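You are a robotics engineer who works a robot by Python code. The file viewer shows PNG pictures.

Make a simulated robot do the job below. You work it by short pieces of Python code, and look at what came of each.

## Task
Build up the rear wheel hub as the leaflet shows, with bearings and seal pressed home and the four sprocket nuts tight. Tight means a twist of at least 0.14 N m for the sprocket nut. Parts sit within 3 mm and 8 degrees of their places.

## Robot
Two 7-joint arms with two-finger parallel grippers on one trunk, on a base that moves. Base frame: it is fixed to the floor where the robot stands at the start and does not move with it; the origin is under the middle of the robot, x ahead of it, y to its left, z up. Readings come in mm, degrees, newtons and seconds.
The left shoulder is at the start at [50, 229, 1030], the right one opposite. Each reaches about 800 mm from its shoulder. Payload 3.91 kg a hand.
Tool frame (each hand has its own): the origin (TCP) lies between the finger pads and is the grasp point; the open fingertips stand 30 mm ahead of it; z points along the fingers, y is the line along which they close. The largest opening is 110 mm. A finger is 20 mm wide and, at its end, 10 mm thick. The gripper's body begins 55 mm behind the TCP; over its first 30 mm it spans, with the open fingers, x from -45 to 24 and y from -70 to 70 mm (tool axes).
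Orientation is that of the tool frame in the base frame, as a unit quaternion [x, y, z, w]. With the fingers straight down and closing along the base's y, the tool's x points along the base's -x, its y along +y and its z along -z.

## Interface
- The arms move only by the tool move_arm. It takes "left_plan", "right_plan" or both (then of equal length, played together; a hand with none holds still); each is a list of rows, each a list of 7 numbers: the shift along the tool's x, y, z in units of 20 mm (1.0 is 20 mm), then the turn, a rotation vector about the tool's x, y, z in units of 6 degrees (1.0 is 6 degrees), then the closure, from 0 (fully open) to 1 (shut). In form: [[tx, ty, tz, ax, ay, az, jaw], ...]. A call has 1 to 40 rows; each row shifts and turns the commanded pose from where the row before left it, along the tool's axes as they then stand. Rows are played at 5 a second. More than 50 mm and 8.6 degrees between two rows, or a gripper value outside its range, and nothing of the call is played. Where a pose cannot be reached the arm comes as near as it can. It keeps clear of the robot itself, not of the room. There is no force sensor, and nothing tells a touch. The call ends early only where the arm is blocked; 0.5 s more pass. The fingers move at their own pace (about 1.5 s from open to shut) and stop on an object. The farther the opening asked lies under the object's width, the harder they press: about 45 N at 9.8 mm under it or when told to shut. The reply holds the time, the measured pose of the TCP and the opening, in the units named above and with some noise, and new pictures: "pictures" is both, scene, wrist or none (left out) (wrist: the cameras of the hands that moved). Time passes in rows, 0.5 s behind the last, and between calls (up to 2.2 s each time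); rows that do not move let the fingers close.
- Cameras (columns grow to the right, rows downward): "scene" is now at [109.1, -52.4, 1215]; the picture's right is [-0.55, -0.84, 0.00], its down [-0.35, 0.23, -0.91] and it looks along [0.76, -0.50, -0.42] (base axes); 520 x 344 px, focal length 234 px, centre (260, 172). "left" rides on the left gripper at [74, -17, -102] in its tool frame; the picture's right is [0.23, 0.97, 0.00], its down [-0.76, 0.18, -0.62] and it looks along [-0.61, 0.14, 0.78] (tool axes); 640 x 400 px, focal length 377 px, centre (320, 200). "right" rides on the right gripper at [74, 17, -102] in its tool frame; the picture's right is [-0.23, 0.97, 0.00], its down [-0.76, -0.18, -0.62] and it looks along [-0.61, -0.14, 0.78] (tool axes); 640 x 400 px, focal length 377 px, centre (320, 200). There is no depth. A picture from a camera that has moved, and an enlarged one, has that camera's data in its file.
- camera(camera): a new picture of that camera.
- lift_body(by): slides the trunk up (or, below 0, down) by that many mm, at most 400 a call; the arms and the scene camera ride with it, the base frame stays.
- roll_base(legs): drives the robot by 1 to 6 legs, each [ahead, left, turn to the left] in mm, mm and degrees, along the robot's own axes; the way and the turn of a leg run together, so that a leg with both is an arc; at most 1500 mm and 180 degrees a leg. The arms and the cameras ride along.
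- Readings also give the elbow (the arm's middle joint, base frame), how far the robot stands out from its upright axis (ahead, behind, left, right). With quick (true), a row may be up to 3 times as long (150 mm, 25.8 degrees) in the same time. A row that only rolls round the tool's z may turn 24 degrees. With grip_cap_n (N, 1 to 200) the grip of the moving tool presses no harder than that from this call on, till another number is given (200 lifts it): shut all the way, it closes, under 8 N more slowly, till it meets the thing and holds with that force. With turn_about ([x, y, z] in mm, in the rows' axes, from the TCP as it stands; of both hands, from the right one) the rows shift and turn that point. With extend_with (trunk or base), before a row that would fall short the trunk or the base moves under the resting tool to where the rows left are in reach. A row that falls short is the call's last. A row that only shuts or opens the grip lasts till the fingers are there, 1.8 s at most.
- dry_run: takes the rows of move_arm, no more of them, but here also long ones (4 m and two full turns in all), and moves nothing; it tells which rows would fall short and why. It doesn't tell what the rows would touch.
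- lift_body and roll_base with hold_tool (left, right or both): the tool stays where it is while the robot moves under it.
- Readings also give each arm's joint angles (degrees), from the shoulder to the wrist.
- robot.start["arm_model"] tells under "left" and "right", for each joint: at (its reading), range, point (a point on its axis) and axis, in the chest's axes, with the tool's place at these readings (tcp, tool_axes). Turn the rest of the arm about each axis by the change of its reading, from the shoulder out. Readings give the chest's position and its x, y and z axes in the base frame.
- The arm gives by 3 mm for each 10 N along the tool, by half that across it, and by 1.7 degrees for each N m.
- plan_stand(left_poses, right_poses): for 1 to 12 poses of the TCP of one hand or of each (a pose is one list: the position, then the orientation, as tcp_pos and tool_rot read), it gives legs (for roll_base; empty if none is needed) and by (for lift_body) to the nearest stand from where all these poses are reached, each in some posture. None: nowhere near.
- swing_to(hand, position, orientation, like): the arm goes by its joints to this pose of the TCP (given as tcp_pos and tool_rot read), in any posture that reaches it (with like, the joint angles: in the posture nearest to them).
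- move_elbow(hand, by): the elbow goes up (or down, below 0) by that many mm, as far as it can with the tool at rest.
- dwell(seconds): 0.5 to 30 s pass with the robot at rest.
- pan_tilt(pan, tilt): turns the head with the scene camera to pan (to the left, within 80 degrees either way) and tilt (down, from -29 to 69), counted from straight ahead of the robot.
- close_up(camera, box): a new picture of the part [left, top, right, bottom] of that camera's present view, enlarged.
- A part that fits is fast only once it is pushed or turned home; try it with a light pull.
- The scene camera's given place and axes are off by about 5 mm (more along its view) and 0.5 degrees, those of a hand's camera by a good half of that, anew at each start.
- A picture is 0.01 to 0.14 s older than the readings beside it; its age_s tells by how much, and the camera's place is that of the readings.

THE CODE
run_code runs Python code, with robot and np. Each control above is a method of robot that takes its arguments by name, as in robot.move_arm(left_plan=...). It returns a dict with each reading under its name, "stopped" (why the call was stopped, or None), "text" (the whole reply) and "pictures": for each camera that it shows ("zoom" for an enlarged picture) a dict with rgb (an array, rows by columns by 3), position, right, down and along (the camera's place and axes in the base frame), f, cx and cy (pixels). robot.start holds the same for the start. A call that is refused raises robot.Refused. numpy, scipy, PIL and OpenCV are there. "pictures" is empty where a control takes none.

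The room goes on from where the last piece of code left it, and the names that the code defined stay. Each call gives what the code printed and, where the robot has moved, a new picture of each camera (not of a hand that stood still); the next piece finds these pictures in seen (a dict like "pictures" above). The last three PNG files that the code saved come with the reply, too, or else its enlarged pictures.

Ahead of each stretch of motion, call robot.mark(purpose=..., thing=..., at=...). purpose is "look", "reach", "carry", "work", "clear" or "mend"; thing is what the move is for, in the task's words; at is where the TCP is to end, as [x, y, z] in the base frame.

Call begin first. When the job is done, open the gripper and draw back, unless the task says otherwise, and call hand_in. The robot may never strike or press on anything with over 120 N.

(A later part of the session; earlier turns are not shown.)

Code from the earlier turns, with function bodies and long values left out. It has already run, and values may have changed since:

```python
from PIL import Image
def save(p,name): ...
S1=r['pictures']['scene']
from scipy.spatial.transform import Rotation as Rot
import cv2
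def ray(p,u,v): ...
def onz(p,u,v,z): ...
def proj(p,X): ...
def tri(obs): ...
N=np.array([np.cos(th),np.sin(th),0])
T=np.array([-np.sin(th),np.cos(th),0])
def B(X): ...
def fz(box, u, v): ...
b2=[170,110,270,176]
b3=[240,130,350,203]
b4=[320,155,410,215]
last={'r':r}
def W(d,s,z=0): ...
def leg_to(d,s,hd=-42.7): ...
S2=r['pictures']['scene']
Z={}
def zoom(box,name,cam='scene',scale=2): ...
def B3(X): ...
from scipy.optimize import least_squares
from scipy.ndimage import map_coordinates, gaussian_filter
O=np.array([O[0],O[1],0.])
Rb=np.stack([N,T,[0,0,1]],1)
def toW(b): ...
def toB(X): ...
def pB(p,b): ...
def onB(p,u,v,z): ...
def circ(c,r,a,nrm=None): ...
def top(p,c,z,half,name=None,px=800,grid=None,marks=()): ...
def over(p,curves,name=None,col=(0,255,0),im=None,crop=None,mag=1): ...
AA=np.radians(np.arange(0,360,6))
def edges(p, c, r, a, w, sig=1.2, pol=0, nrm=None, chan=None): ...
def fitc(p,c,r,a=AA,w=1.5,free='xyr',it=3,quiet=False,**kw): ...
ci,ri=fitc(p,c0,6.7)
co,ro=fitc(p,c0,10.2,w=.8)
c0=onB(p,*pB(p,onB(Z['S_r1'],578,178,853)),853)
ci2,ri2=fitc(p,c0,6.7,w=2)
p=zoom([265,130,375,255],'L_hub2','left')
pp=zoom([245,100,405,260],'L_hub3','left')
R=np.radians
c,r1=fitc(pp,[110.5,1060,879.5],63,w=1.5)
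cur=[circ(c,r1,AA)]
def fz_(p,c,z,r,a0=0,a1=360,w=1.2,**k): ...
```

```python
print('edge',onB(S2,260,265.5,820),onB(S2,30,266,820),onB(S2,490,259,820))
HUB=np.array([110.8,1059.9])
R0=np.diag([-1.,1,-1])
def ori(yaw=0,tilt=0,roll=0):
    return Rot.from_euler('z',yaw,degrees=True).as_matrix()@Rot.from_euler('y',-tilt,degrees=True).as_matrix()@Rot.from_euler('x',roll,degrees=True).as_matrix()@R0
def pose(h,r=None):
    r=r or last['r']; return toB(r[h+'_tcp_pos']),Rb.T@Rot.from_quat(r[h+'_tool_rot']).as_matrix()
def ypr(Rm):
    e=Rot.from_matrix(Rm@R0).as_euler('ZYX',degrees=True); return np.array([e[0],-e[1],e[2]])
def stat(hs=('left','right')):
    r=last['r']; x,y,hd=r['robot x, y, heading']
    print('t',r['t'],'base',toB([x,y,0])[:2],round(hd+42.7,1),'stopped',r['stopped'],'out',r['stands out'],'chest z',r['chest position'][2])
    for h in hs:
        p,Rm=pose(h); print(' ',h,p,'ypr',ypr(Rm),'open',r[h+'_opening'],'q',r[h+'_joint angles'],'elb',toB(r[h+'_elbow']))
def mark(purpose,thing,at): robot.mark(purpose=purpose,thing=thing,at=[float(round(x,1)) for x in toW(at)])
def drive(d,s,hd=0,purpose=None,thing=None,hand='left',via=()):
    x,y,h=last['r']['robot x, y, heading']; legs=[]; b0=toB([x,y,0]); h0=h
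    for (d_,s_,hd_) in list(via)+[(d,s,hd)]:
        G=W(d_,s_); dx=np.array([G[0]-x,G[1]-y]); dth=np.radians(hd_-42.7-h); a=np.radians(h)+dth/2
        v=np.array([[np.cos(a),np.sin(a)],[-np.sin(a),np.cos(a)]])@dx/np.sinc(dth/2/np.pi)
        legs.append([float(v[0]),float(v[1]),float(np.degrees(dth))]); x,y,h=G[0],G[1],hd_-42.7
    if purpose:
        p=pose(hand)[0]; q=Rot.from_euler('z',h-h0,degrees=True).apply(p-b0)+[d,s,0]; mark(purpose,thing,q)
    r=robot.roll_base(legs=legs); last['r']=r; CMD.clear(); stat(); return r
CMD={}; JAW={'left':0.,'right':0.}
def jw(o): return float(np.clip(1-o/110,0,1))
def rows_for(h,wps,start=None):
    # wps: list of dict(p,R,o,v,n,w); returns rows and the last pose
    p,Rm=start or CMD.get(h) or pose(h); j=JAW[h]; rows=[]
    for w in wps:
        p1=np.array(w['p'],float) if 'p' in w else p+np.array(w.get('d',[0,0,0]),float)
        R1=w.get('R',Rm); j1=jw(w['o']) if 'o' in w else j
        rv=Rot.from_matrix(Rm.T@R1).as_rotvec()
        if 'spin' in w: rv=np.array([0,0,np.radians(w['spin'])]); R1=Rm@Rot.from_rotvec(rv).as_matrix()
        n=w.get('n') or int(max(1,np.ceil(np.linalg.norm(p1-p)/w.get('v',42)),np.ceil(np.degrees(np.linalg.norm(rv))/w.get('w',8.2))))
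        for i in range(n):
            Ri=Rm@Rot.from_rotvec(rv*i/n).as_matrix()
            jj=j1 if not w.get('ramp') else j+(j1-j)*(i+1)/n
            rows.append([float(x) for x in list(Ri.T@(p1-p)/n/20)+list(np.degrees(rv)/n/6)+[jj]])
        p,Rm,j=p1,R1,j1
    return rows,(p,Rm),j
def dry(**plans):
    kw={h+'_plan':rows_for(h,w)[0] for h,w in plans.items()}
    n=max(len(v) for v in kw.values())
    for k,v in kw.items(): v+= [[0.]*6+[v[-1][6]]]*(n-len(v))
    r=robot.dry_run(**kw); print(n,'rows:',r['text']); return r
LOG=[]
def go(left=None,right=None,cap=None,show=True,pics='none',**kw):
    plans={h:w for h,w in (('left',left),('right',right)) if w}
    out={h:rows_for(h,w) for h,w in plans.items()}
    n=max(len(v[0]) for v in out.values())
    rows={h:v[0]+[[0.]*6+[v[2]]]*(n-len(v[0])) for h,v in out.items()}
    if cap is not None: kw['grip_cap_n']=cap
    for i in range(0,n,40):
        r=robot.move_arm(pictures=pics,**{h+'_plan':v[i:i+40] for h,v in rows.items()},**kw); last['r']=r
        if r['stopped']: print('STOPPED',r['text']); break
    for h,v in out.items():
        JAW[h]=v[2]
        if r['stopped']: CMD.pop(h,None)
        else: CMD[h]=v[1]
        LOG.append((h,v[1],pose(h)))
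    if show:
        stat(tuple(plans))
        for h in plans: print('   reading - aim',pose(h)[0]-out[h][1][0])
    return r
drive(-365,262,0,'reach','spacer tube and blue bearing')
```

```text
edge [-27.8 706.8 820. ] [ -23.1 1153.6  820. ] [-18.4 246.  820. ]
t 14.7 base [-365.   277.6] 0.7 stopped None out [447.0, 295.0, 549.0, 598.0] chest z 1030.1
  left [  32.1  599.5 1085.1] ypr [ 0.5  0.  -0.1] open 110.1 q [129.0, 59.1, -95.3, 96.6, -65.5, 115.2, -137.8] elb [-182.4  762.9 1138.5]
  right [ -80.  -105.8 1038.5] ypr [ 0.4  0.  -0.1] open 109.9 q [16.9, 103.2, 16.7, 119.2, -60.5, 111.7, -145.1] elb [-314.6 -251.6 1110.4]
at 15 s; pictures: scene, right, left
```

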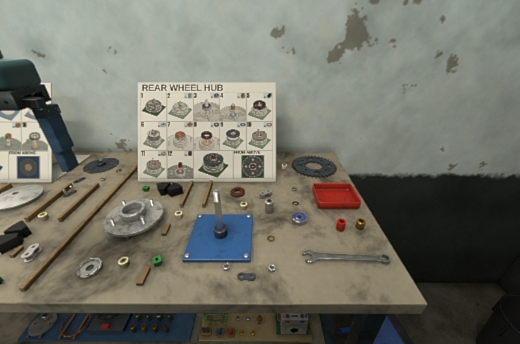

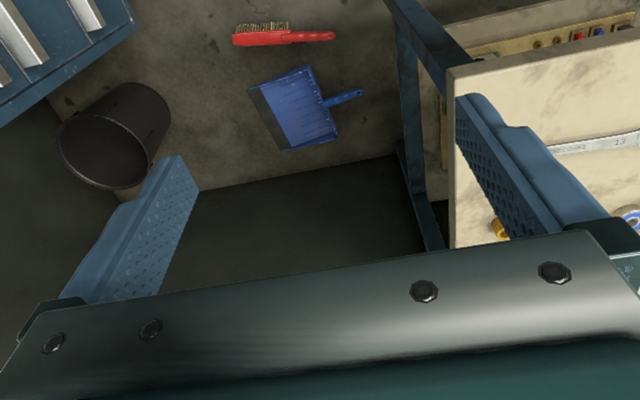

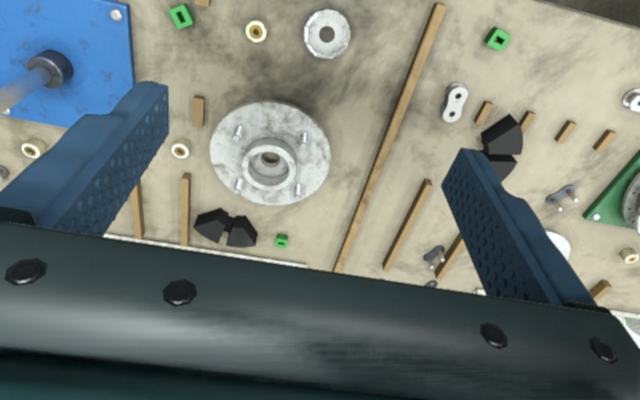

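```python
zoom([185,90,355,260],'L_car','left')
zoom([180,195,300,262],'L_dD','left')
zoom([225,180,315,240],'S3_a')
zoom([270,145,380,235],'S3_b')
zoom([95,175,205,250],'S3_c')
```

```text
at 15 s; pictures: S3_a.png, S3_b.png, S3_c.png
```

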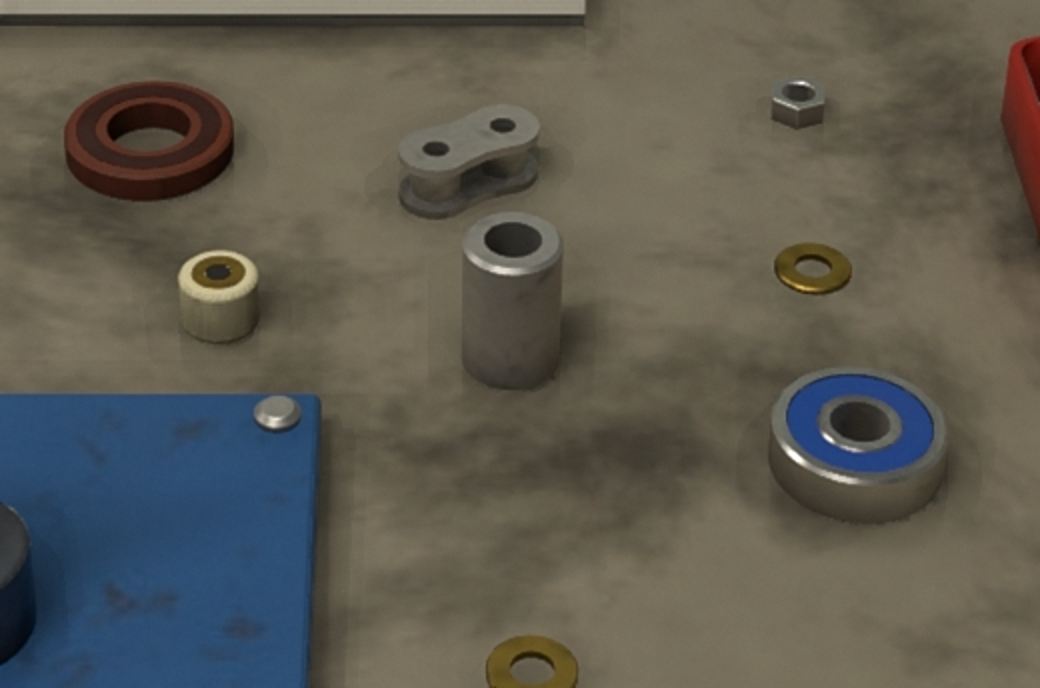

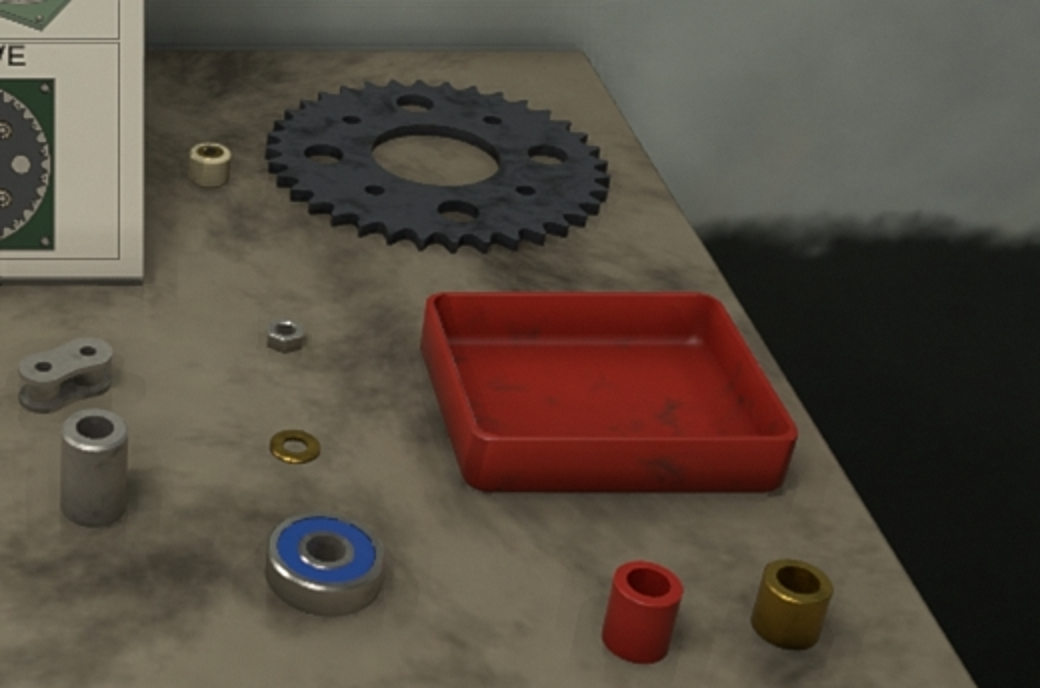

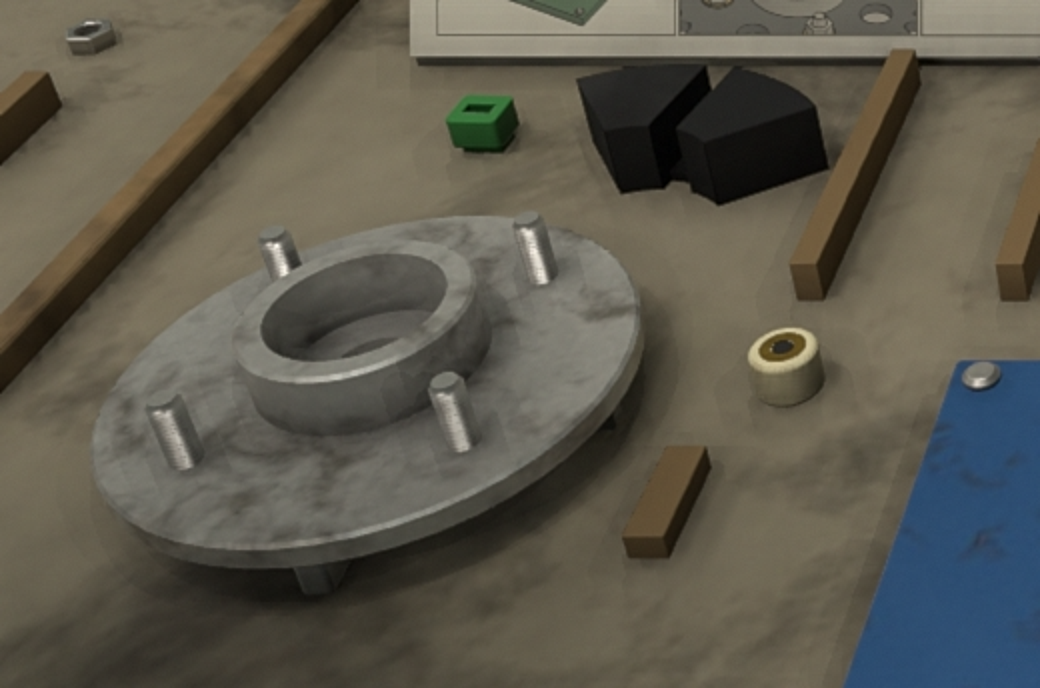

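View /workdir/runs/start0/L_car.png

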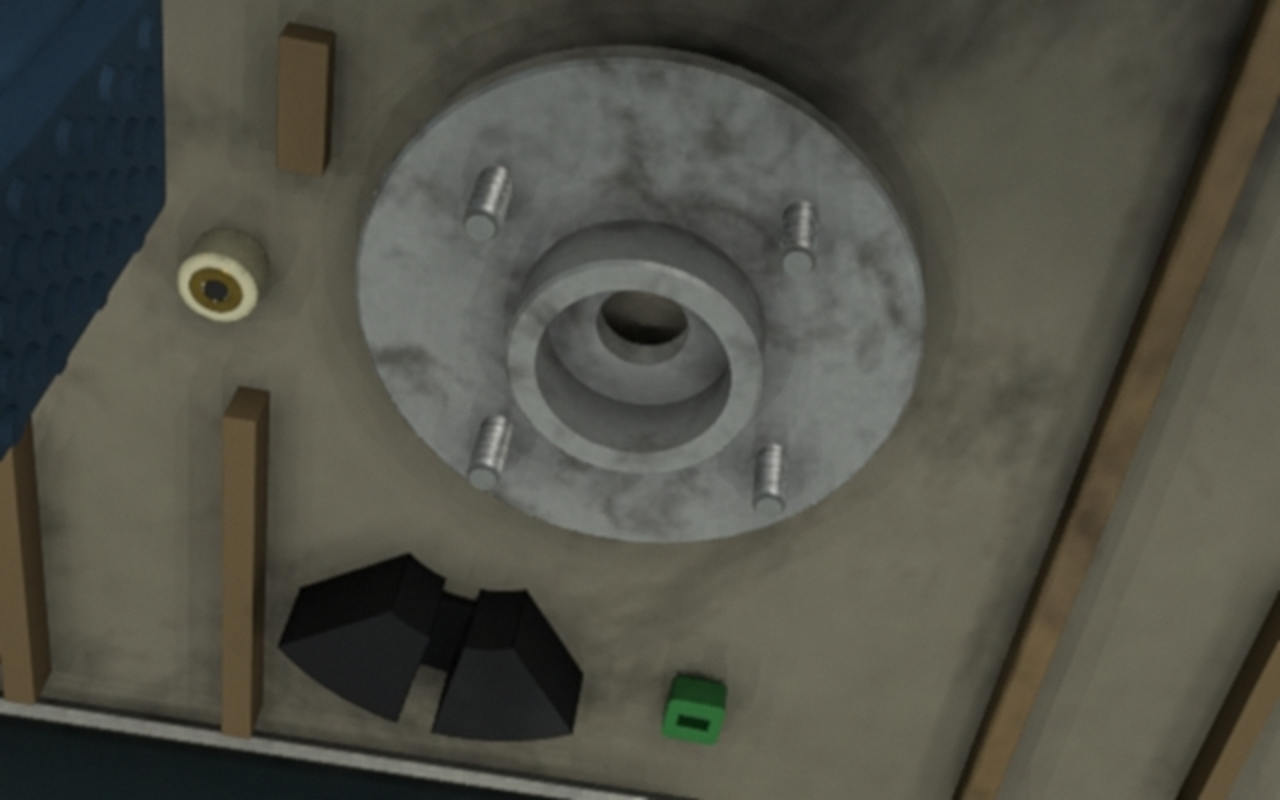

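```python
p=Z['S3_a']
ct,_=fitc(p,onB(p,513,239,853),6.35,w=1)
cb,_=fitc(p,onB(p,861,423,832),16.2,w=1,chan=[-1,0,1])
print(toB(tri([(p,513,239),(Z['S_cylR'],453,322),(S1,*fz(b4,613,274))])[0]),toB(tri([(p,861,423),(Z['S_r1'],840,288),(S1,*fz(b4,824,465))])[0]))
dry(left=[dict(p=[190,330,1010],R=ori(0),o=50),dict(p=[224,260,925]),dict(p=[224,260,868])])
dry(right=[dict(p=[150,120,980],R=ori(0),o=60),dict(p=[191,188,900]),dict(p=[191,188,852])])
```

```text
circle [225.14 259.03 853.  ] dia 12.42 n 60 mad 0.04
circle [190.5  187.17 832.  ] dia 30.19 n 60 mad 0.07
[224.4 259.9 854. ] [191.2 187.7 831.9]
13 rows: every row is in reach
13 rows: right hand would fall short: row 8, 9, 10, 11 (row 8: joint 1, 2 at its end (1 is at the shoulder); short by 9.0 mm and 0.0 degrees; another posture of the arm reaches the last pose; with extend_with the robot looks for a place from which the rows are in reach)
at 15 s; pictures: scene
```

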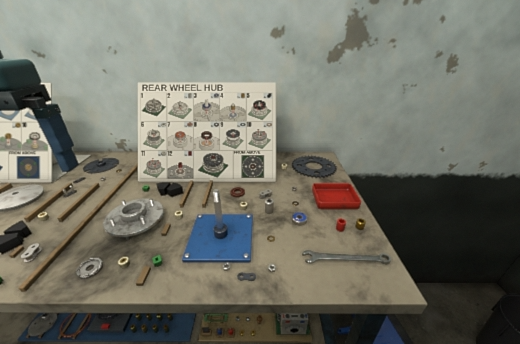

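```python
AM=robot.start['arm_model']
def fk(h,q,full=False):
    m=AM[h]; Rm=np.eye(3); t=np.zeros(3); pts=[]
    for i in range(7):
        a=np.array(m['axis'][i]);a=a/np.linalg.norm(a);pt=np.array(m['point'][i]); pts.append(Rm@pt+t)
        Ri=Rot.from_rotvec(a*np.radians(q[i]-m['at'][i])).as_matrix()
        t=Rm@(pt-Ri@pt)+t; Rm=Rm@Ri
    out=(Rm@np.array(m['tcp'])+t,Rm@np.array(m['tool_axes']).T)
    return out+(pts,) if full else out
def chest(base=None,z=None):
    r=last['r']
    if base is None:
        return toB(r['chest position']),Rb.T@np.array(r['chest axes']).T
    return np.array([base[0],base[1],z or 1030.]),Rot.from_euler('z',base[2] if len(base)>2 else 0,degrees=True).as_matrix()
def ik(h,p,Rm,q0=None,base=None,z=None,wq=.02):
    c,Rc=chest(base,z); pc=Rc.T@(np.array(p,float)-c); Rt=Rc.T@Rm; rg=np.array(AM[h]['range'])
    q0=np.array(last['r'][h+'_joint angles'] if q0 is None else q0,float); q0=np.clip(q0,rg[:,0]+1,rg[:,1]-1)
    def res(q):
        a,b=fk(h,q); return np.r_[a-pc,np.degrees(Rot.from_matrix(b.T@Rt).as_rotvec())*3,(q-q0)*wq]
    s=least_squares(res,q0,bounds=(rg[:,0],rg[:,1]))
    return s.x,np.linalg.norm(s.fun[:6]),Rc@fk(h,s.x,True)[2][3]+c
for h,P in (('left',[224,260,925]),('left',[224,260,868]),('right',[191,188,900]),('right',[100,50,1000])):
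    for q0 in ([100,40,-70,60,-60,100,-120],[100,40,-70,60,60,100,120],[100,40,70,60,60,100,120],[100,40,-70,60,-60,100,0],[60,20,-30,60,-10,100,-100]):
        print(h,P,*ik(h,P,ori(0),q0))
```

```text
left [224, 260, 925] [  99.4  -10.3  -91.6   29.2  -82.6   96.4 -140.6] 0.039159096653190326 [ -18.8  433.6 1078.6]
left [224, 260, 925] [107.2 -23.  147.   21.8  51.2  91.6 172. ] 77.12558617324142 [ -34.4  397.6 1099.7]
left [224, 260, 925] [107.2 -23.  147.   21.8  51.2  91.6 172. ] 77.12558621163083 [ -34.4  397.6 1099.7]
left [224, 260, 925] [  99.   -10.3  -90.3   29.2  -84.    96.8 -140.5] 0.07688563405394981 [ -18.5  433.7 1077.2]
left [224, 260, 925] [  99.5  -10.3  -91.9   29.2  -82.3   96.4 -140.6] 0.04039976075630353 [ -18.9  433.6 1078.9]
left [224, 260, 868] [  94.    -8.2  -93.3   34.   -84.6   91.1 -138.3] 0.027718405741297327 [ -13.   444.8 1050.1]
left [224, 260, 868] [101.3 -23.  147.   21.7  51.   86.8 172. ] 75.92708659860146 [ -28.7  397.7 1070.2]
left [224, 260, 868] [101.3 -23.  147.   21.7  51.   86.8 172. ] 75.92708660206524 [ -28.7  397.7 1070.2]
left [224, 260, 868] [  93.7   -8.2  -92.2   34.1  -85.8   91.5 -138.2] 0.0598128544164987 [ -12.9  444.9 1048.6]
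left [224, 260, 868] [  93.9   -8.2  -92.9   34.   -85.    91.2 -138.2] 0.027821416658207154 [ -13.   444.8 1049.6]
right [191, 188, 900] [  96.3   18.7  -89.2   68.5  -85.4   94.8 -129.5] 0.003821622002409015 [ -14.6  -29.8 1063.5]
right [191, 188, 900] [ 62.3 -23.   12.7  64.5 153.9 115.  172. ] 63.40882661137139 [-51.  167.6 913.8]
right [191, 188, 900] [114.6 -23.  147.   45.   45.3  88.6 172. ] 48.97471733019145 [ -43.9  161.7 1135.5]
right [191, 188, 900] [  95.5   18.7  -87.7   68.5  -86.6   95.6 -129.5] 0.022224195597709263 [ -14.1  -29.7 1059.4]
right [191, 188, 900] [  91.2   18.3  -80.3   68.5  -92.6   99.8 -129.5] 0.010424273561735082 [ -12.3  -27.7 1039.9]
right [100, 50, 1000] [ 103.2   46.   -79.    94.6  -78.6  109.4 -128.2] 0.005886308549168034 [ -89.4 -159.3 1086.4]
right [100, 50, 1000] [ 55.2 -23.   15.4 104.2 125.  115.  141.1] 123.97611518002286 [-67.1 166.6 882. ]
right [100, 50, 1000] [146.4 -23.  147.   89.8  39.6  78.4 148.3] 22.788295765399244 [-139.7  161.  1261.9]
right [100, 50, 1000] [  99.4   45.4  -73.7   94.6  -80.9  112.2 -127.6] 0.01929699188637039 [ -84.5 -156.9 1073.6]
right [100, 50, 1000] [  95.8   44.5  -68.5   94.6  -83.3  115.  -127.2] 0.012580386437433075 [ -79.6 -153.7 1061.1]
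at 15 s; pictures: none, as the robot has not moved
```

```python
mark('reach','spacer tube',[224.5,259.7,868])
r=go(left=[dict(p=[190,320,1005],R=ori(0),o=48),dict(p=[220,268,955],v=40),dict(p=[224.5,259.7,910],v=25)])
def campose(h):
    pc=robot.camera(camera=h)['pictures'][h]; P,Rm=pose(h)
    print('  cam in tool',np.array2string(Rm.T@(toB(pc['position'])-P),precision=2),np.array2string(Rm.T@Rb.T@pc['along'],precision=4),np.array2string(Rm.T@Rb.T@pc['right'],precision=4)); return pc
pc=campose('left')
zoom([200,20,440,220],'Lh1','left')
zoom([235,165,305,225],'S4')
```

```text
t 17.6 base [-364.9  277.4] 0.7 stopped None out [638.0, 295.0, 295.0, 598.0] chest z 1030.1
  left [225.1 258.  908.6] ypr [-0.  -0.1 -0.1] open 48.2 q [101.6, -10.7, -105.7, 29.9, -68.8, 91.2, -141.1] elb [ -20.1  432.8 1087.5]
   reading - aim [ 0.6 -1.7 -1.4]
  cam in tool [  74.21  -18.04 -103.57] [-0.6068  0.1413  0.7822] [0.2269 0.9739 0.    ]
at 18 s; pictures: scene, left, Lh1.png, S4.png
```

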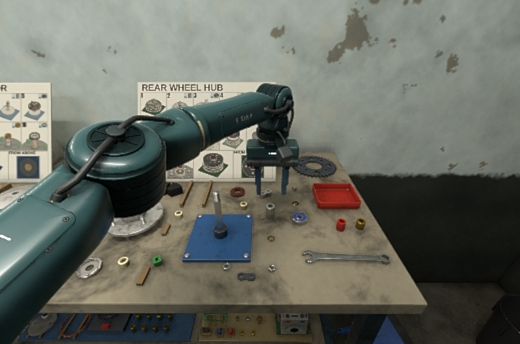

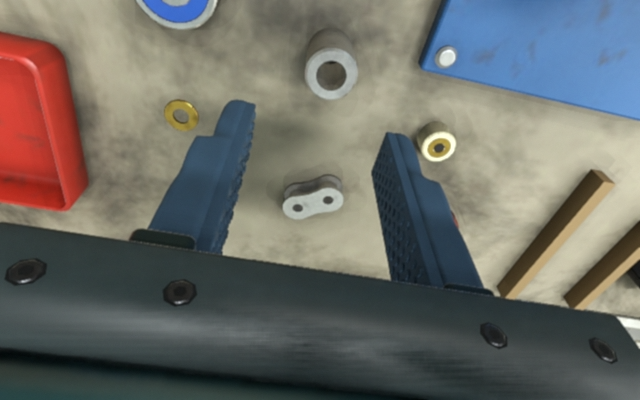

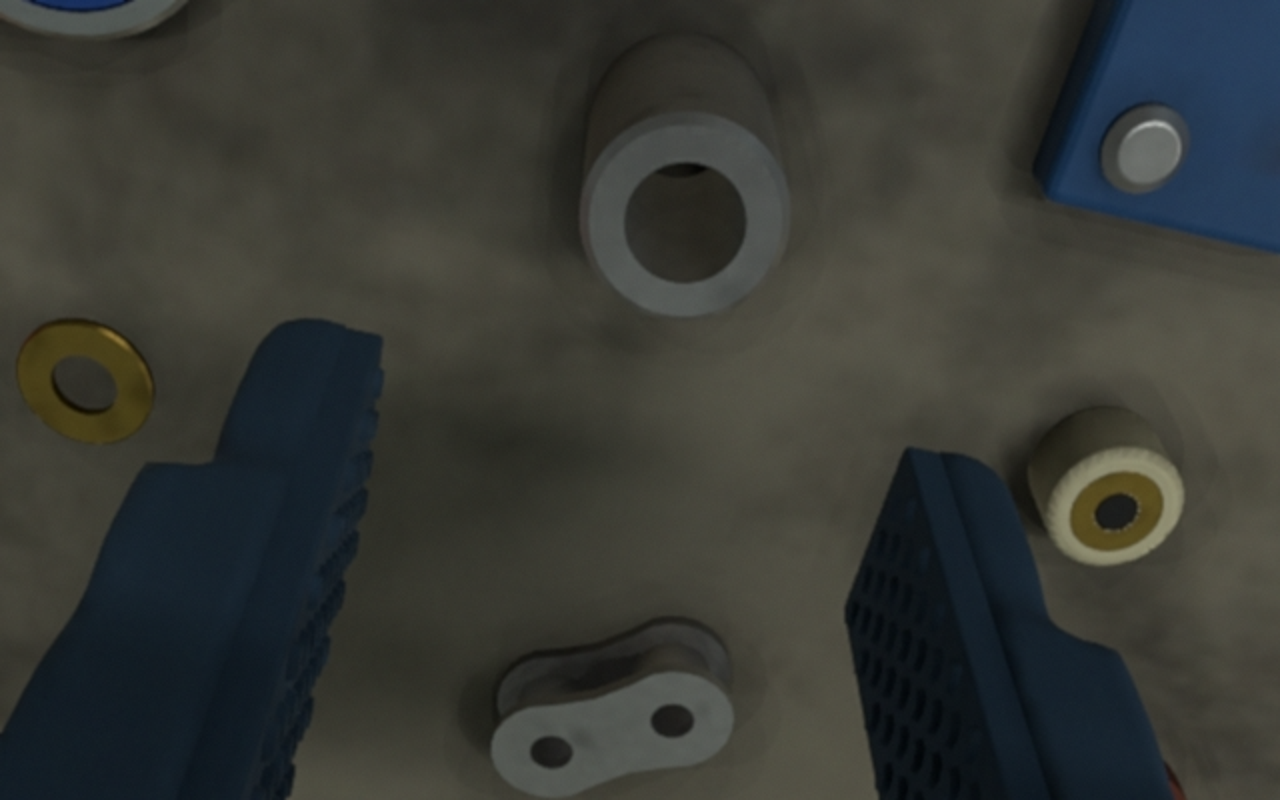

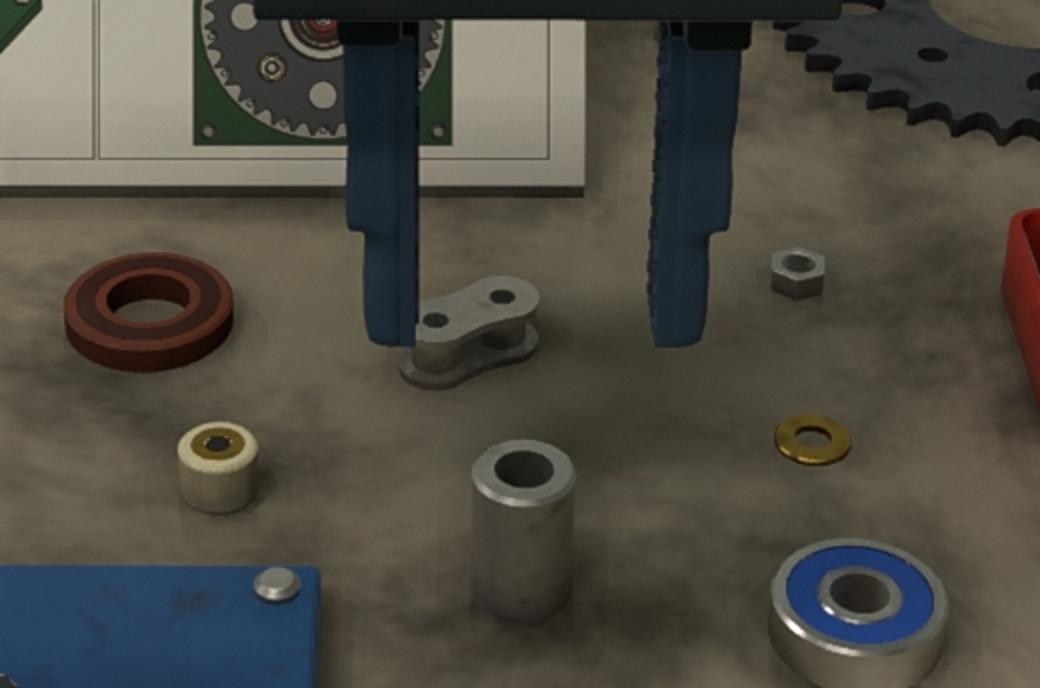

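```python
p=Z['S4']; cs,_=fitc(p,onB(p,524,469,853),6.3,w=1)
p=Z['Lh1']; cl,_=fitc(p,onB(p,686,222,853),6.3,w=1)
X,e=tri([(Z['S4'],*pB(Z['S4'],cs)),(p,*pB(p,cl))]);print(toB(X),e)
for n,a,b in [('washer',(813,438),(85,381)),('roller',(218,443),(1115,512)),('link1',(436,320),(672,720)),('link2',(502,297),(551,752)),('screw',(277,580),(1149,150))]:
    X,e=tri([(Z['S4'],*a),(p,*b)]);print(n,toB(X),e)
P,Rm=pose('left')
for x in (10,-10):
    for y in (-24.1,24.1):
        Q=P+Rm@[x,y,30]; print(x,y,pB(p,Q),pB(Z['S4'],Q))
zoom([215,85,295,135],'f1','left');zoom([345,120,445,190],'f2','left')
```

```text
circle [205.28 256.95 853.  ] dia 12.47 n 60 mad 0.04
circle [207.16 257.96 853.  ] dia 13.08 n 60 mad 0.01
[207.6 257.5 851.4] [array([-3. , -0.9]), array([-5.5, -2.6])]
washer [258.3 187.  821. ] [array([ 2.1, -0.8]), array([4.1, 0.2])]
roller [237.6 324.9 835.3] [array([-3.7, -3.3]), array([-5.7, -5.6])]
link1 [287.6 275.9 833.6] [array([-3.1, -1.9]), array([-4.4, -3.3])]
link2 [299.5 259.7 832. ] [array([-2.5, -1.2]), array([-3.6, -2.1])]
screw [192.8 309.5 833.8] [array([-3.7, -2.3]), array([-6.1, -4.6])]
10 -24.1 [423.6 346.2] [636.6 342.6]
10 24.1 [907.1 449.6] [405. 342.]
-10 -24.1 [396.3 524. ] [630.4 288.1]
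-10 24.1 [844.7 612.1] [405.7 287.6]
at 18 s; pictures: f1.png, f2.png
```

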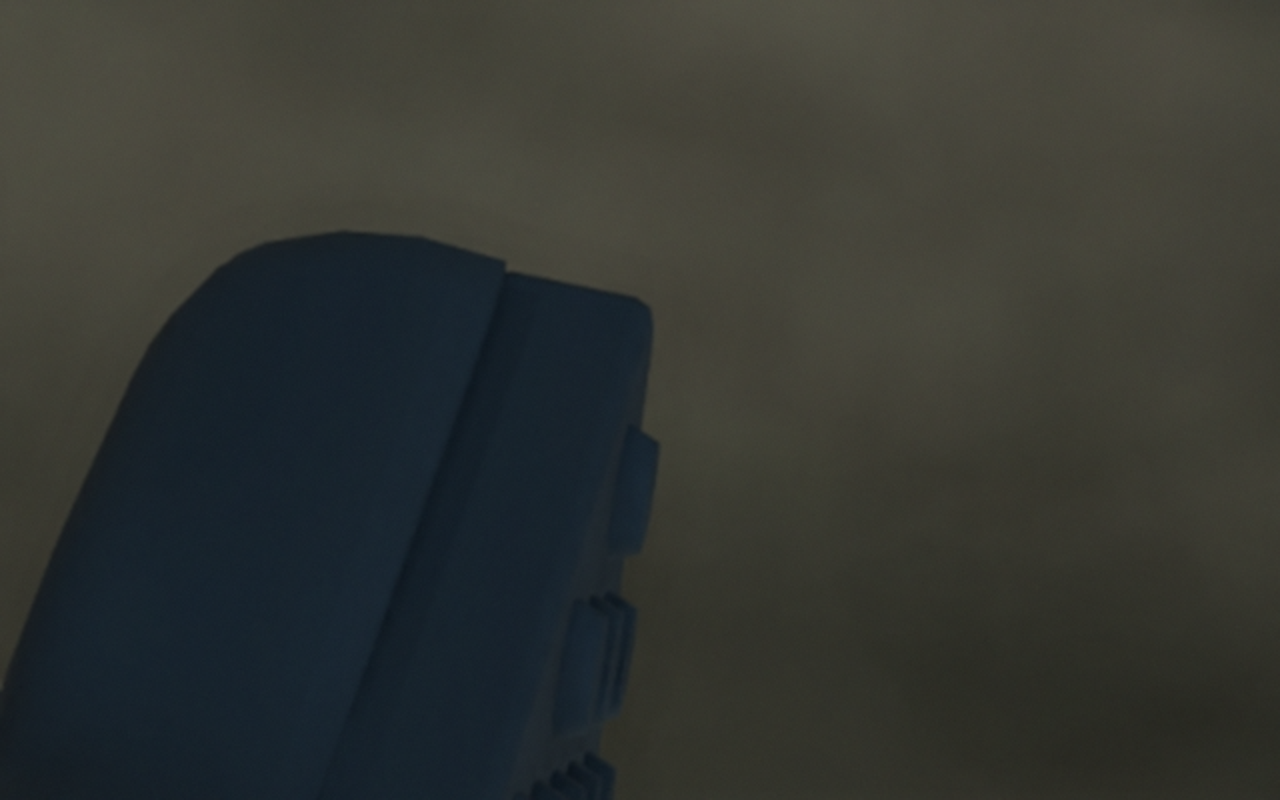

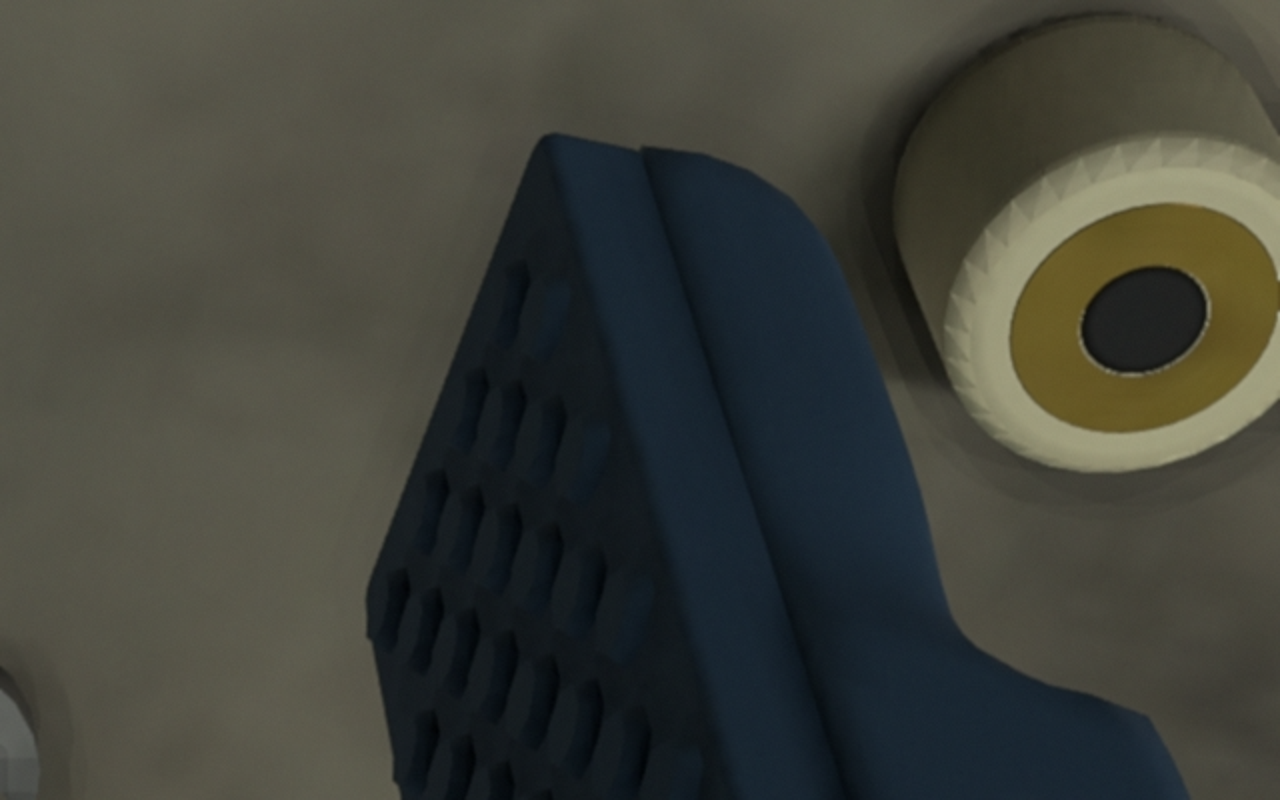

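```python
def crop(p,boxes,name,mag=8):
    ims=[]
    for b in boxes:
        im=np.asarray(p['rgb'])[b[1]:b[3],b[0]:b[2]].astype(np.uint8)
        im=cv2.resize(im,None,fx=mag,fy=mag,interpolation=cv2.INTER_CUBIC); ims.append(im)
    Image.fromarray(np.concatenate(ims,1)).save(name+'.png')
SL=robot.start['pictures']['left']
crop(SL,[(120,70,190,150),(425,135,495,215)],'a')
zoom([125,140,215,215],'rf1','right');zoom([435,80,535,160],'rf2','right')
```

```text
at 18 s; pictures: a.png, rf1.png, rf2.png
```

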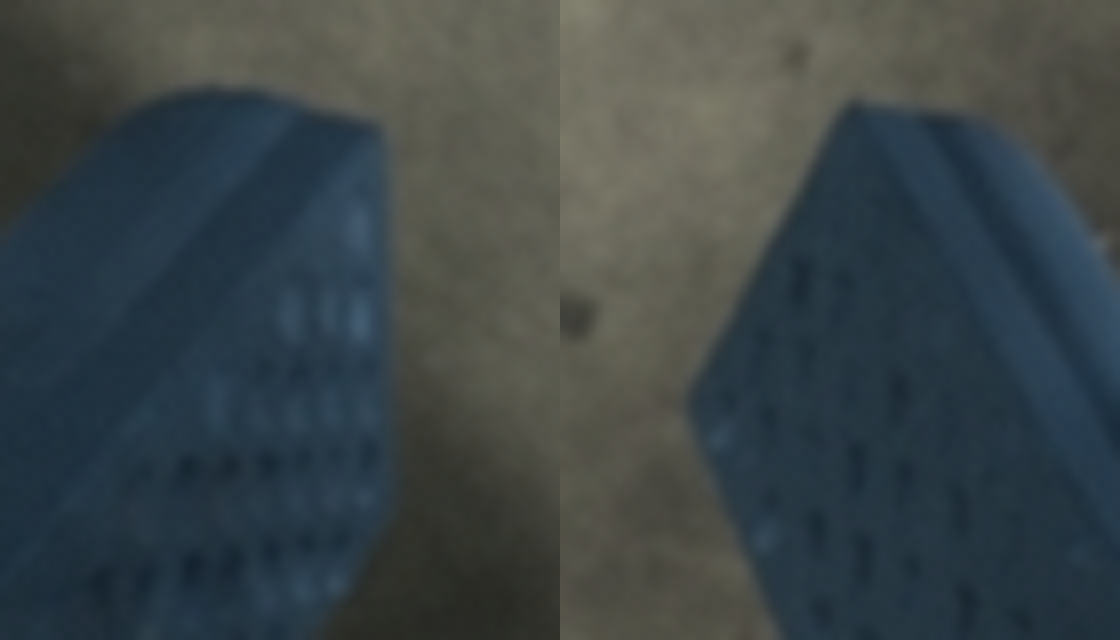

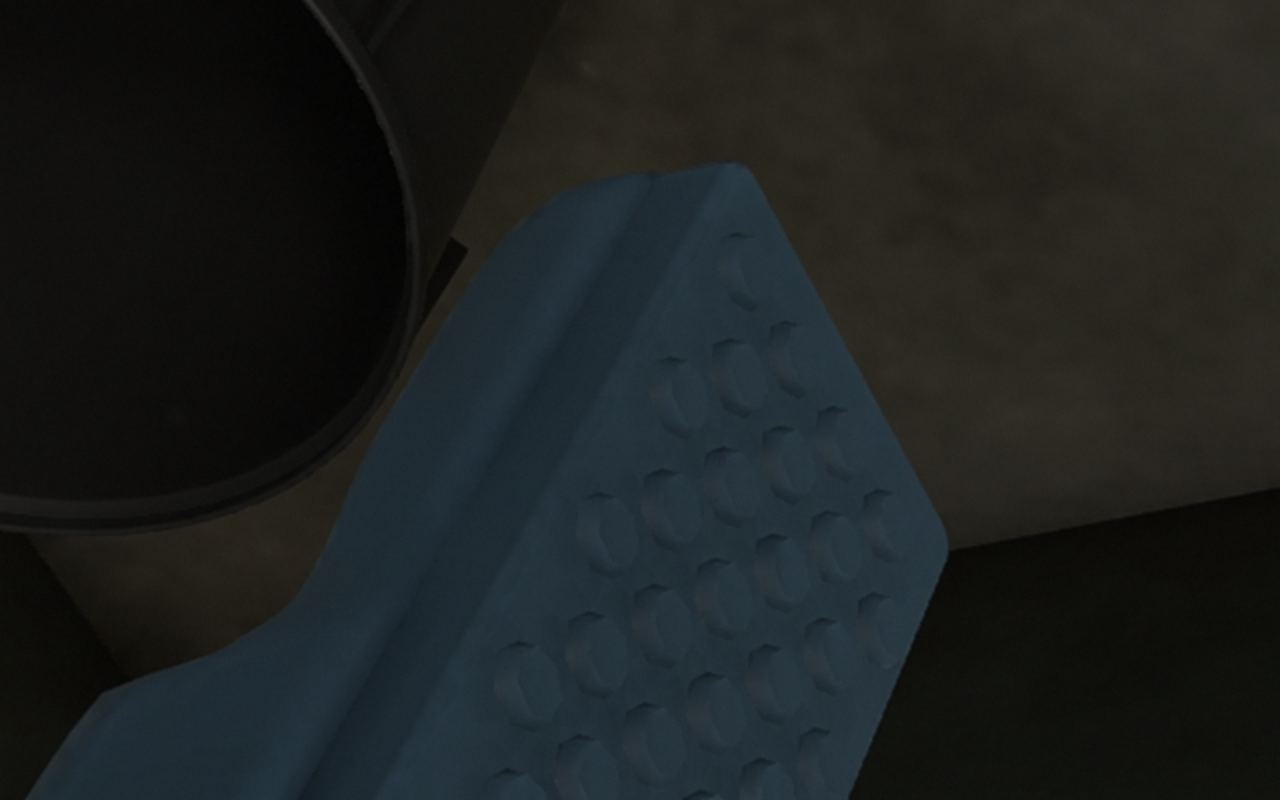

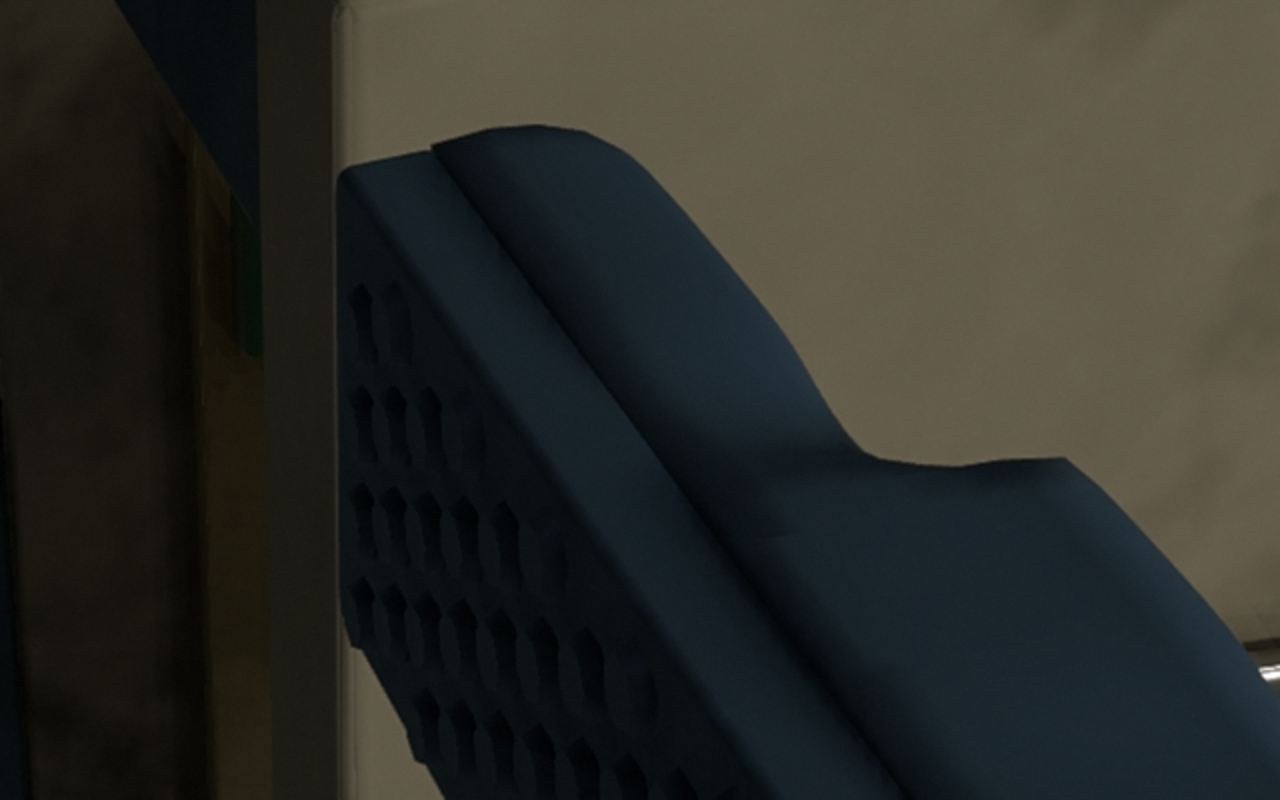

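```python
Z['S1']=S1; Z['SL']=SL
def camname(k): return CAMOF[k]
CAMOF={k:('scene' if k.startswith('S') else 'left') for k in Z}; CAMOF['SL']='left'; CAMOF['rf1']=CAMOF['rf2']='right'
OBS={}
def ob(n,*o): OBS.setdefault(n,[]).extend(o)
s1=lambda b,u,v:('S1',)+fz(b,u,v)
ob('FR',('L_hub',354,100),('S_hub',688,592),s1(b2,343,416));ob('FL',('L_hub',952,218),('S_hub',138,599),s1(b2,169,349));ob('BR',('L_hub',296,574),('S_hub',886,266),s1(b2,586,342))
ob('axle',('L_hub',596,712),('S_hub',425,96));ob('link',('L_hub',82,69),('S_hub',919,572));ob('linkb',('L_hub',166,95),('S_hub',852,567))
ob('stFR',('L_car',481,225),('S3_c',447,382),('S_m',816,324));ob('stFL',('L_car',797,260),('S3_c',163,401),('S_m',678,331))
ob('stBR',('L_car',483,475),('S3_c',527,219),('S_m',771,245));ob('stBL',('L_car',769,502),('S3_c',273,236),('S_m',643,255))
ob('rol2',('L_car',215,290),('S3_c',783,347),('S_m',904,312),s1(b3,682,358));ob('green',('L_car',693,722),('S3_c',480,108),('S_m',621,201))
ob('scr',('S3_a',277,409),('Lh1',1149,150),('S_r1',457,284));ob('rol1',('S3_a',218,272),('Lh1',1115,512),('S_r1',344,203),s1(b4,403,251))
ob('w2',('S3_a',813,266),('Lh1',85,381),('S_cylR',735,384),s1(b4,880,408));ob('l1',('S3_a',436,149),('Lh1',672,720),('S_cylR',59,213));ob('l2',('S3_a',502,125),('Lh1',551,752))
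ob('nut3',('S3_a',798,93),('S_cylR',505,131),s1(b4,957,321));ob('tube',('S4',524,469),('Lh1',686,222));ob('blue',('S3_a',861,423),('S_r1',840,288),s1(b4,824,465))
ob('w1',('S3_a',532,668),('S_r1',733,435),s1(b4,479,490))
NOM={'left':np.array([74.2,-18.1,-103.6]),'right':np.array([74.2,18.1,-103.6])}
def Rcam(p): return np.stack([p['right'],p['down'],p['along']],1)
def ortho(M): u,_,v=np.linalg.svd(M); return u@v
P,Rm=pose('left'); RC={'left':ortho(Rm.T@Rb.T@Rcam(Z['Lh1']))}
P,Rm=pose('right'); RC['right']=ortho(Rm.T@Rb.T@Rcam(Z['rf1'])); print(Rm.T@(toB(Z['rf1']['position'])-P))
FING=[('SL',1,-1,110.1,168.4,85.4),('SL',-1,-1,110.1,169.3,134.4),('SL',1,1,110.1,461.5,147.3),('SL',-1,1,110.1,440.8,185.4),('f1',1,-1,48.2,654,301),('f2',1,1,48.2,545,131),('f2',-1,1,48.2,362,603),
('rf1',1,-1,109.9,744,159),('rf1',-1,-1,109.9,951,545),('rf2',1,1,109.9,335,169),('rf2',-1,1,109.9,340,620)]
CN=['scene','left','right']
def shot(k): return tuple(np.round(Z[k]['position'],1))
def BA(verbose=True):
    names=list(OBS); shots=sorted({shot(o[0]) for n in names for o in OBS[n]})
    X0=[tri([(Z[k],u,v) for k,u,v in OBS[n]])[0] for n in names]
    x0=np.r_[np.zeros(21),0.7,9.7,np.zeros(6*len(shots)),np.ravel(X0)]
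    def res(x,rep=False):
        cal=x[:21].reshape(3,7); e,hw=x[21:23]; sh=x[23:23+6*len(shots)].reshape(-1,6); X=x[23+6*len(shots):].reshape(-1,3); out=[]
        RM=[Rot.from_rotvec(np.radians(c[3:6])).as_matrix() for c in cal]; RS=[Rot.from_rotvec(np.radians(c[3:6])).as_matrix() for c in sh]
        for n,Xi in zip(names,X):
            for k,u,v in OBS[n]:
                p=Z[k]; ci=CN.index(CAMOF[k]); c=cal[ci]; j=shots.index(shot(k)); Rc=Rcam(p)
                q=RM[ci].T@(Rc.T@RS[j].T@(Xi-p['position']-sh[j,:3])-c[:3]); f=p['f']*(1+c[6])
                sg=np.hypot(.15/q[2],.0003)
                d=np.array([q[0]/q[2]-(u-p['cx'])/f,q[1]/q[2]-(v-p['cy'])/f])/sg; out+=list(d)
                if rep and abs(d).max()>2.5: print(n,k,d)
        for k,sx,sy,o,u,v in FING:
            p=Z[k];h=CAMOF[k];ci=CN.index(h);c=cal[ci]
            q=RM[ci].T@(RC[h].T@(np.array([sx*hw,sy*(o/2+e),30])-NOM[h])-c[:3]); f=p['f']*(1+c[6])
            d=np.array([q[0]/q[2]-(u-p['cx'])/f,q[1]/q[2]-(v-p['cy'])/f])*q[2]/.15; out+=list(d)
            if rep and abs(d).max()>2: print('fing',k,d)
        out+=list((cal/np.array([[4,4,8,.5,.5,.5,.005],[2.5,2.5,6,.4,.4,.4,.005],[2.5,2.5,6,.4,.4,.4,.005]])).ravel())+[(e-.5)/1,(hw-9.8)/.5]+list((sh/np.array([.8,.8,.8,.08,.08,.08])).ravel())
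        return np.array(out)
    s=least_squares(res,x0,loss='soft_l1',x_scale='jac',max_nfev=40); res(s.x,True)
    cov=np.linalg.pinv(s.jac.T@s.jac); sd=np.sqrt(np.diag(cov))
    with np.printoptions(precision=3):
        print('cost',s.cost,len(s.fun));print(s.x[:21].reshape(3,7),s.x[21:23]);print(sd[:21].reshape(3,7),sd[21:23])
        if verbose:
            for a,b in zip(shots,s.x[23:23+6*len(shots)].reshape(-1,6)): print(np.round(toB(a)),b)
    pts={n:toB(X) for n,X in zip(names,s.x[23+6*len(shots):].reshape(-1,3))}
    if verbose:
        for n in pts: print(n,pts[n])
    return dict(zip(CN,s.x[:21].reshape(3,7))),pts,s.x[21:23]
CAL,PTS,PADG=BA()
```

```text
[  74.1   16.  -102.9]
stFR S_m [-1.1 -5.1]
cost 25.412483382543627 209
[[-1.15  -3.706 -2.048 -0.306 -0.148  0.048  0.001]
 [ 1.879 -1.063  5.622 -0.256 -0.042  0.192  0.   ]
 [ 0.737 -1.998 -2.725  0.098  0.02  -0.189 -0.   ]] [0.863 9.788]
[[1.176 1.482 1.899 0.128 0.1   0.097 0.002]
 [0.452 0.475 0.905 0.177 0.154 0.083 0.004]
 [1.037 1.014 0.977 0.369 0.333 0.113 0.005]] [0.202 0.076]
[-563.   61. 1214.] [-0.08  -0.363 -0.146 -0.015  0.026 -0.064]
[-242.  278. 1206.] [ 0.261  0.19   0.055  0.008 -0.019  0.025]
[-242.  279. 1206.] [-0.152  0.147 -0.11  -0.024  0.006  0.024]
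[-332.  711. 1206.] [ 0.257 -0.146  0.317  0.019 -0.017  0.004]
[ 151.  240. 1012.] [-0.266  0.156 -0.3   -0.015  0.027  0.093]
[ -43.  580. 1187.] [-0.229 -0.     0.754 -0.    -0.005 -0.016]
[-126. 1007. 1188.] [ 0.216 -0.008 -0.409  0.009 -0.021 -0.028]
FR [ 35.8 987.6 830.4]
FL [  34.6 1134.   830.9]
BR [182.1 988.5 830.4]
axle [ 108.8 1061.   943.5]
link [ 40.4 926.5 832.4]
linkb [ 42.7 945.5 832.4]
stFR [153.4 545.7 862.2]
stFL [146.1 610.4 862.8]
stBR [217.4 552.6 863.5]
stBL [210.7 617.5 862.5]
rol2 [202.5 484.8 832.6]
green [315.6 615.2 832.8]
scr [195.3 312.1 831.1]
rol1 [239.7 327.5 832.8]
w2 [258.8 190.2 820.1]
l1 [287.3 278.4 833. ]
l2 [297.8 262.2 832.7]
nut3 [323.9 186.6 824.8]
tube [208.1 260.2 851.4]
blue [193.2 188.9 829.9]
w1 [133.  259.6 820. ]
at 18 s; pictures: none, as the robot has not moved
```

```python
NOM['right']=np.array([74.1,16.0,-102.9]); H=818.3
CAL,PTS,PADG=BA(False)
def corr(p,cam):
    c=CAL[cam]; q=dict(p); Rc=Rcam(p); R2=Rc@Rot.from_rotvec(np.radians(c[3:6])).as_matrix()
    q['position']=np.array(p['position'])+Rc@c[:3]; q['right'],q['down'],q['along']=R2.T; q['f']=p['f']*(1+c[6]); return q
class _C:
    def __getitem__(s,k): return corr(Z[k],CAMOF[k])
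C=_C(); POSEOF={}
_zoom=zoom
def zoom(box,name,cam='scene',scale=2):
    _zoom(box,name,cam,scale); CAMOF[name]=cam; POSEOF[name]={h:pose(h) for h in ('left','right')}; return C[name]
def look(cam,P,half,name,scale=2):
    # enlarged picture round bench point P, half = mm to either side (vertical extent)
    pc=corr(robot.camera(camera=cam)['pictures'][cam],cam); u,v=pB(pc,P); dist=(toW(P)-pc['position'])@pc['along']
    Hh,Ww=pc['rgb'].shape[:2]; hv=min(max(half*pc['f']/dist,Hh/12),Hh/2); hu=hv*Ww/Hh
    u=np.clip(u,hu,Ww-hu); v=np.clip(v,hv,Hh-hv)
    return zoom([u-hu,v-hv,u+hu,v+hv],name,cam,scale)
p=look('left',[208,260,851],30,'Lh2')
c,rr=fitc(p,[208,260,851.4],6.3,w=2.5)
P,Rm=pose('left'); dlt=c+[0,0,15]-P; print(dlt)
assert np.linalg.norm(c[:2]-[208.1,260.2])<3
mark('reach','spacer tube',c+[0,0,15])
r=go(left=[dict(d=[dlt[0],dlt[1],-16],n=2,o=40),dict(d=[0,0,dlt[2]+16],n=2)])
p=look('left',c,35,'Lh3'); c2,_=fitc(p,c,6.3,w=2.5); print(c2-pose('left')[0]); pc=campose('left')
look('scene',c,40,'S5')
```

```text
stFR S_m [-1.1 -5.1]
cost 25.914349664773248 209
[[-1.151 -3.701 -2.043 -0.306 -0.148  0.048  0.001]
 [ 1.879 -1.066  5.627 -0.257 -0.042  0.192  0.   ]
 [ 2.54  -2.    -3.635  0.101  0.091 -0.176 -0.   ]] [0.86  9.789]
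[[1.176 1.482 1.899 0.128 0.1   0.097 0.002]
 [0.452 0.475 0.906 0.177 0.154 0.083 0.004]
 [1.119 1.017 0.98  0.37  0.36  0.116 0.005]] [0.203 0.077]
circle [208.89 260.24 851.4 ] dia 12.87 n 60 mad 0.01
[-16.2   2.2 -42.2]
t 18.9 base [-364.9  277.4] 0.7 stopped None out [620.0, 295.0, 295.0, 598.0] chest z 1030.1
  left [206.4 261.8 867.5] ypr [-0.   0.  -0.1] open 40.4 q [99.9, -4.0, -106.8, 45.5, -70.5, 84.7, -133.3] elb [ -11.4  468.9 1076.7]
   reading - aim [-1.9 -0.1 -0.3]
circle [208.67 260.04 851.4 ] dia 14.42 n 48 mad 0.54
[  2.3  -1.7 -16.1]
  cam in tool [  73.66  -16.   -103.12] [-0.6067  0.1406  0.7824] [0.2272 0.9739 0.001 ]
at 19 s; pictures: scene, left, Lh2.png, Lh3.png, S5.png
```

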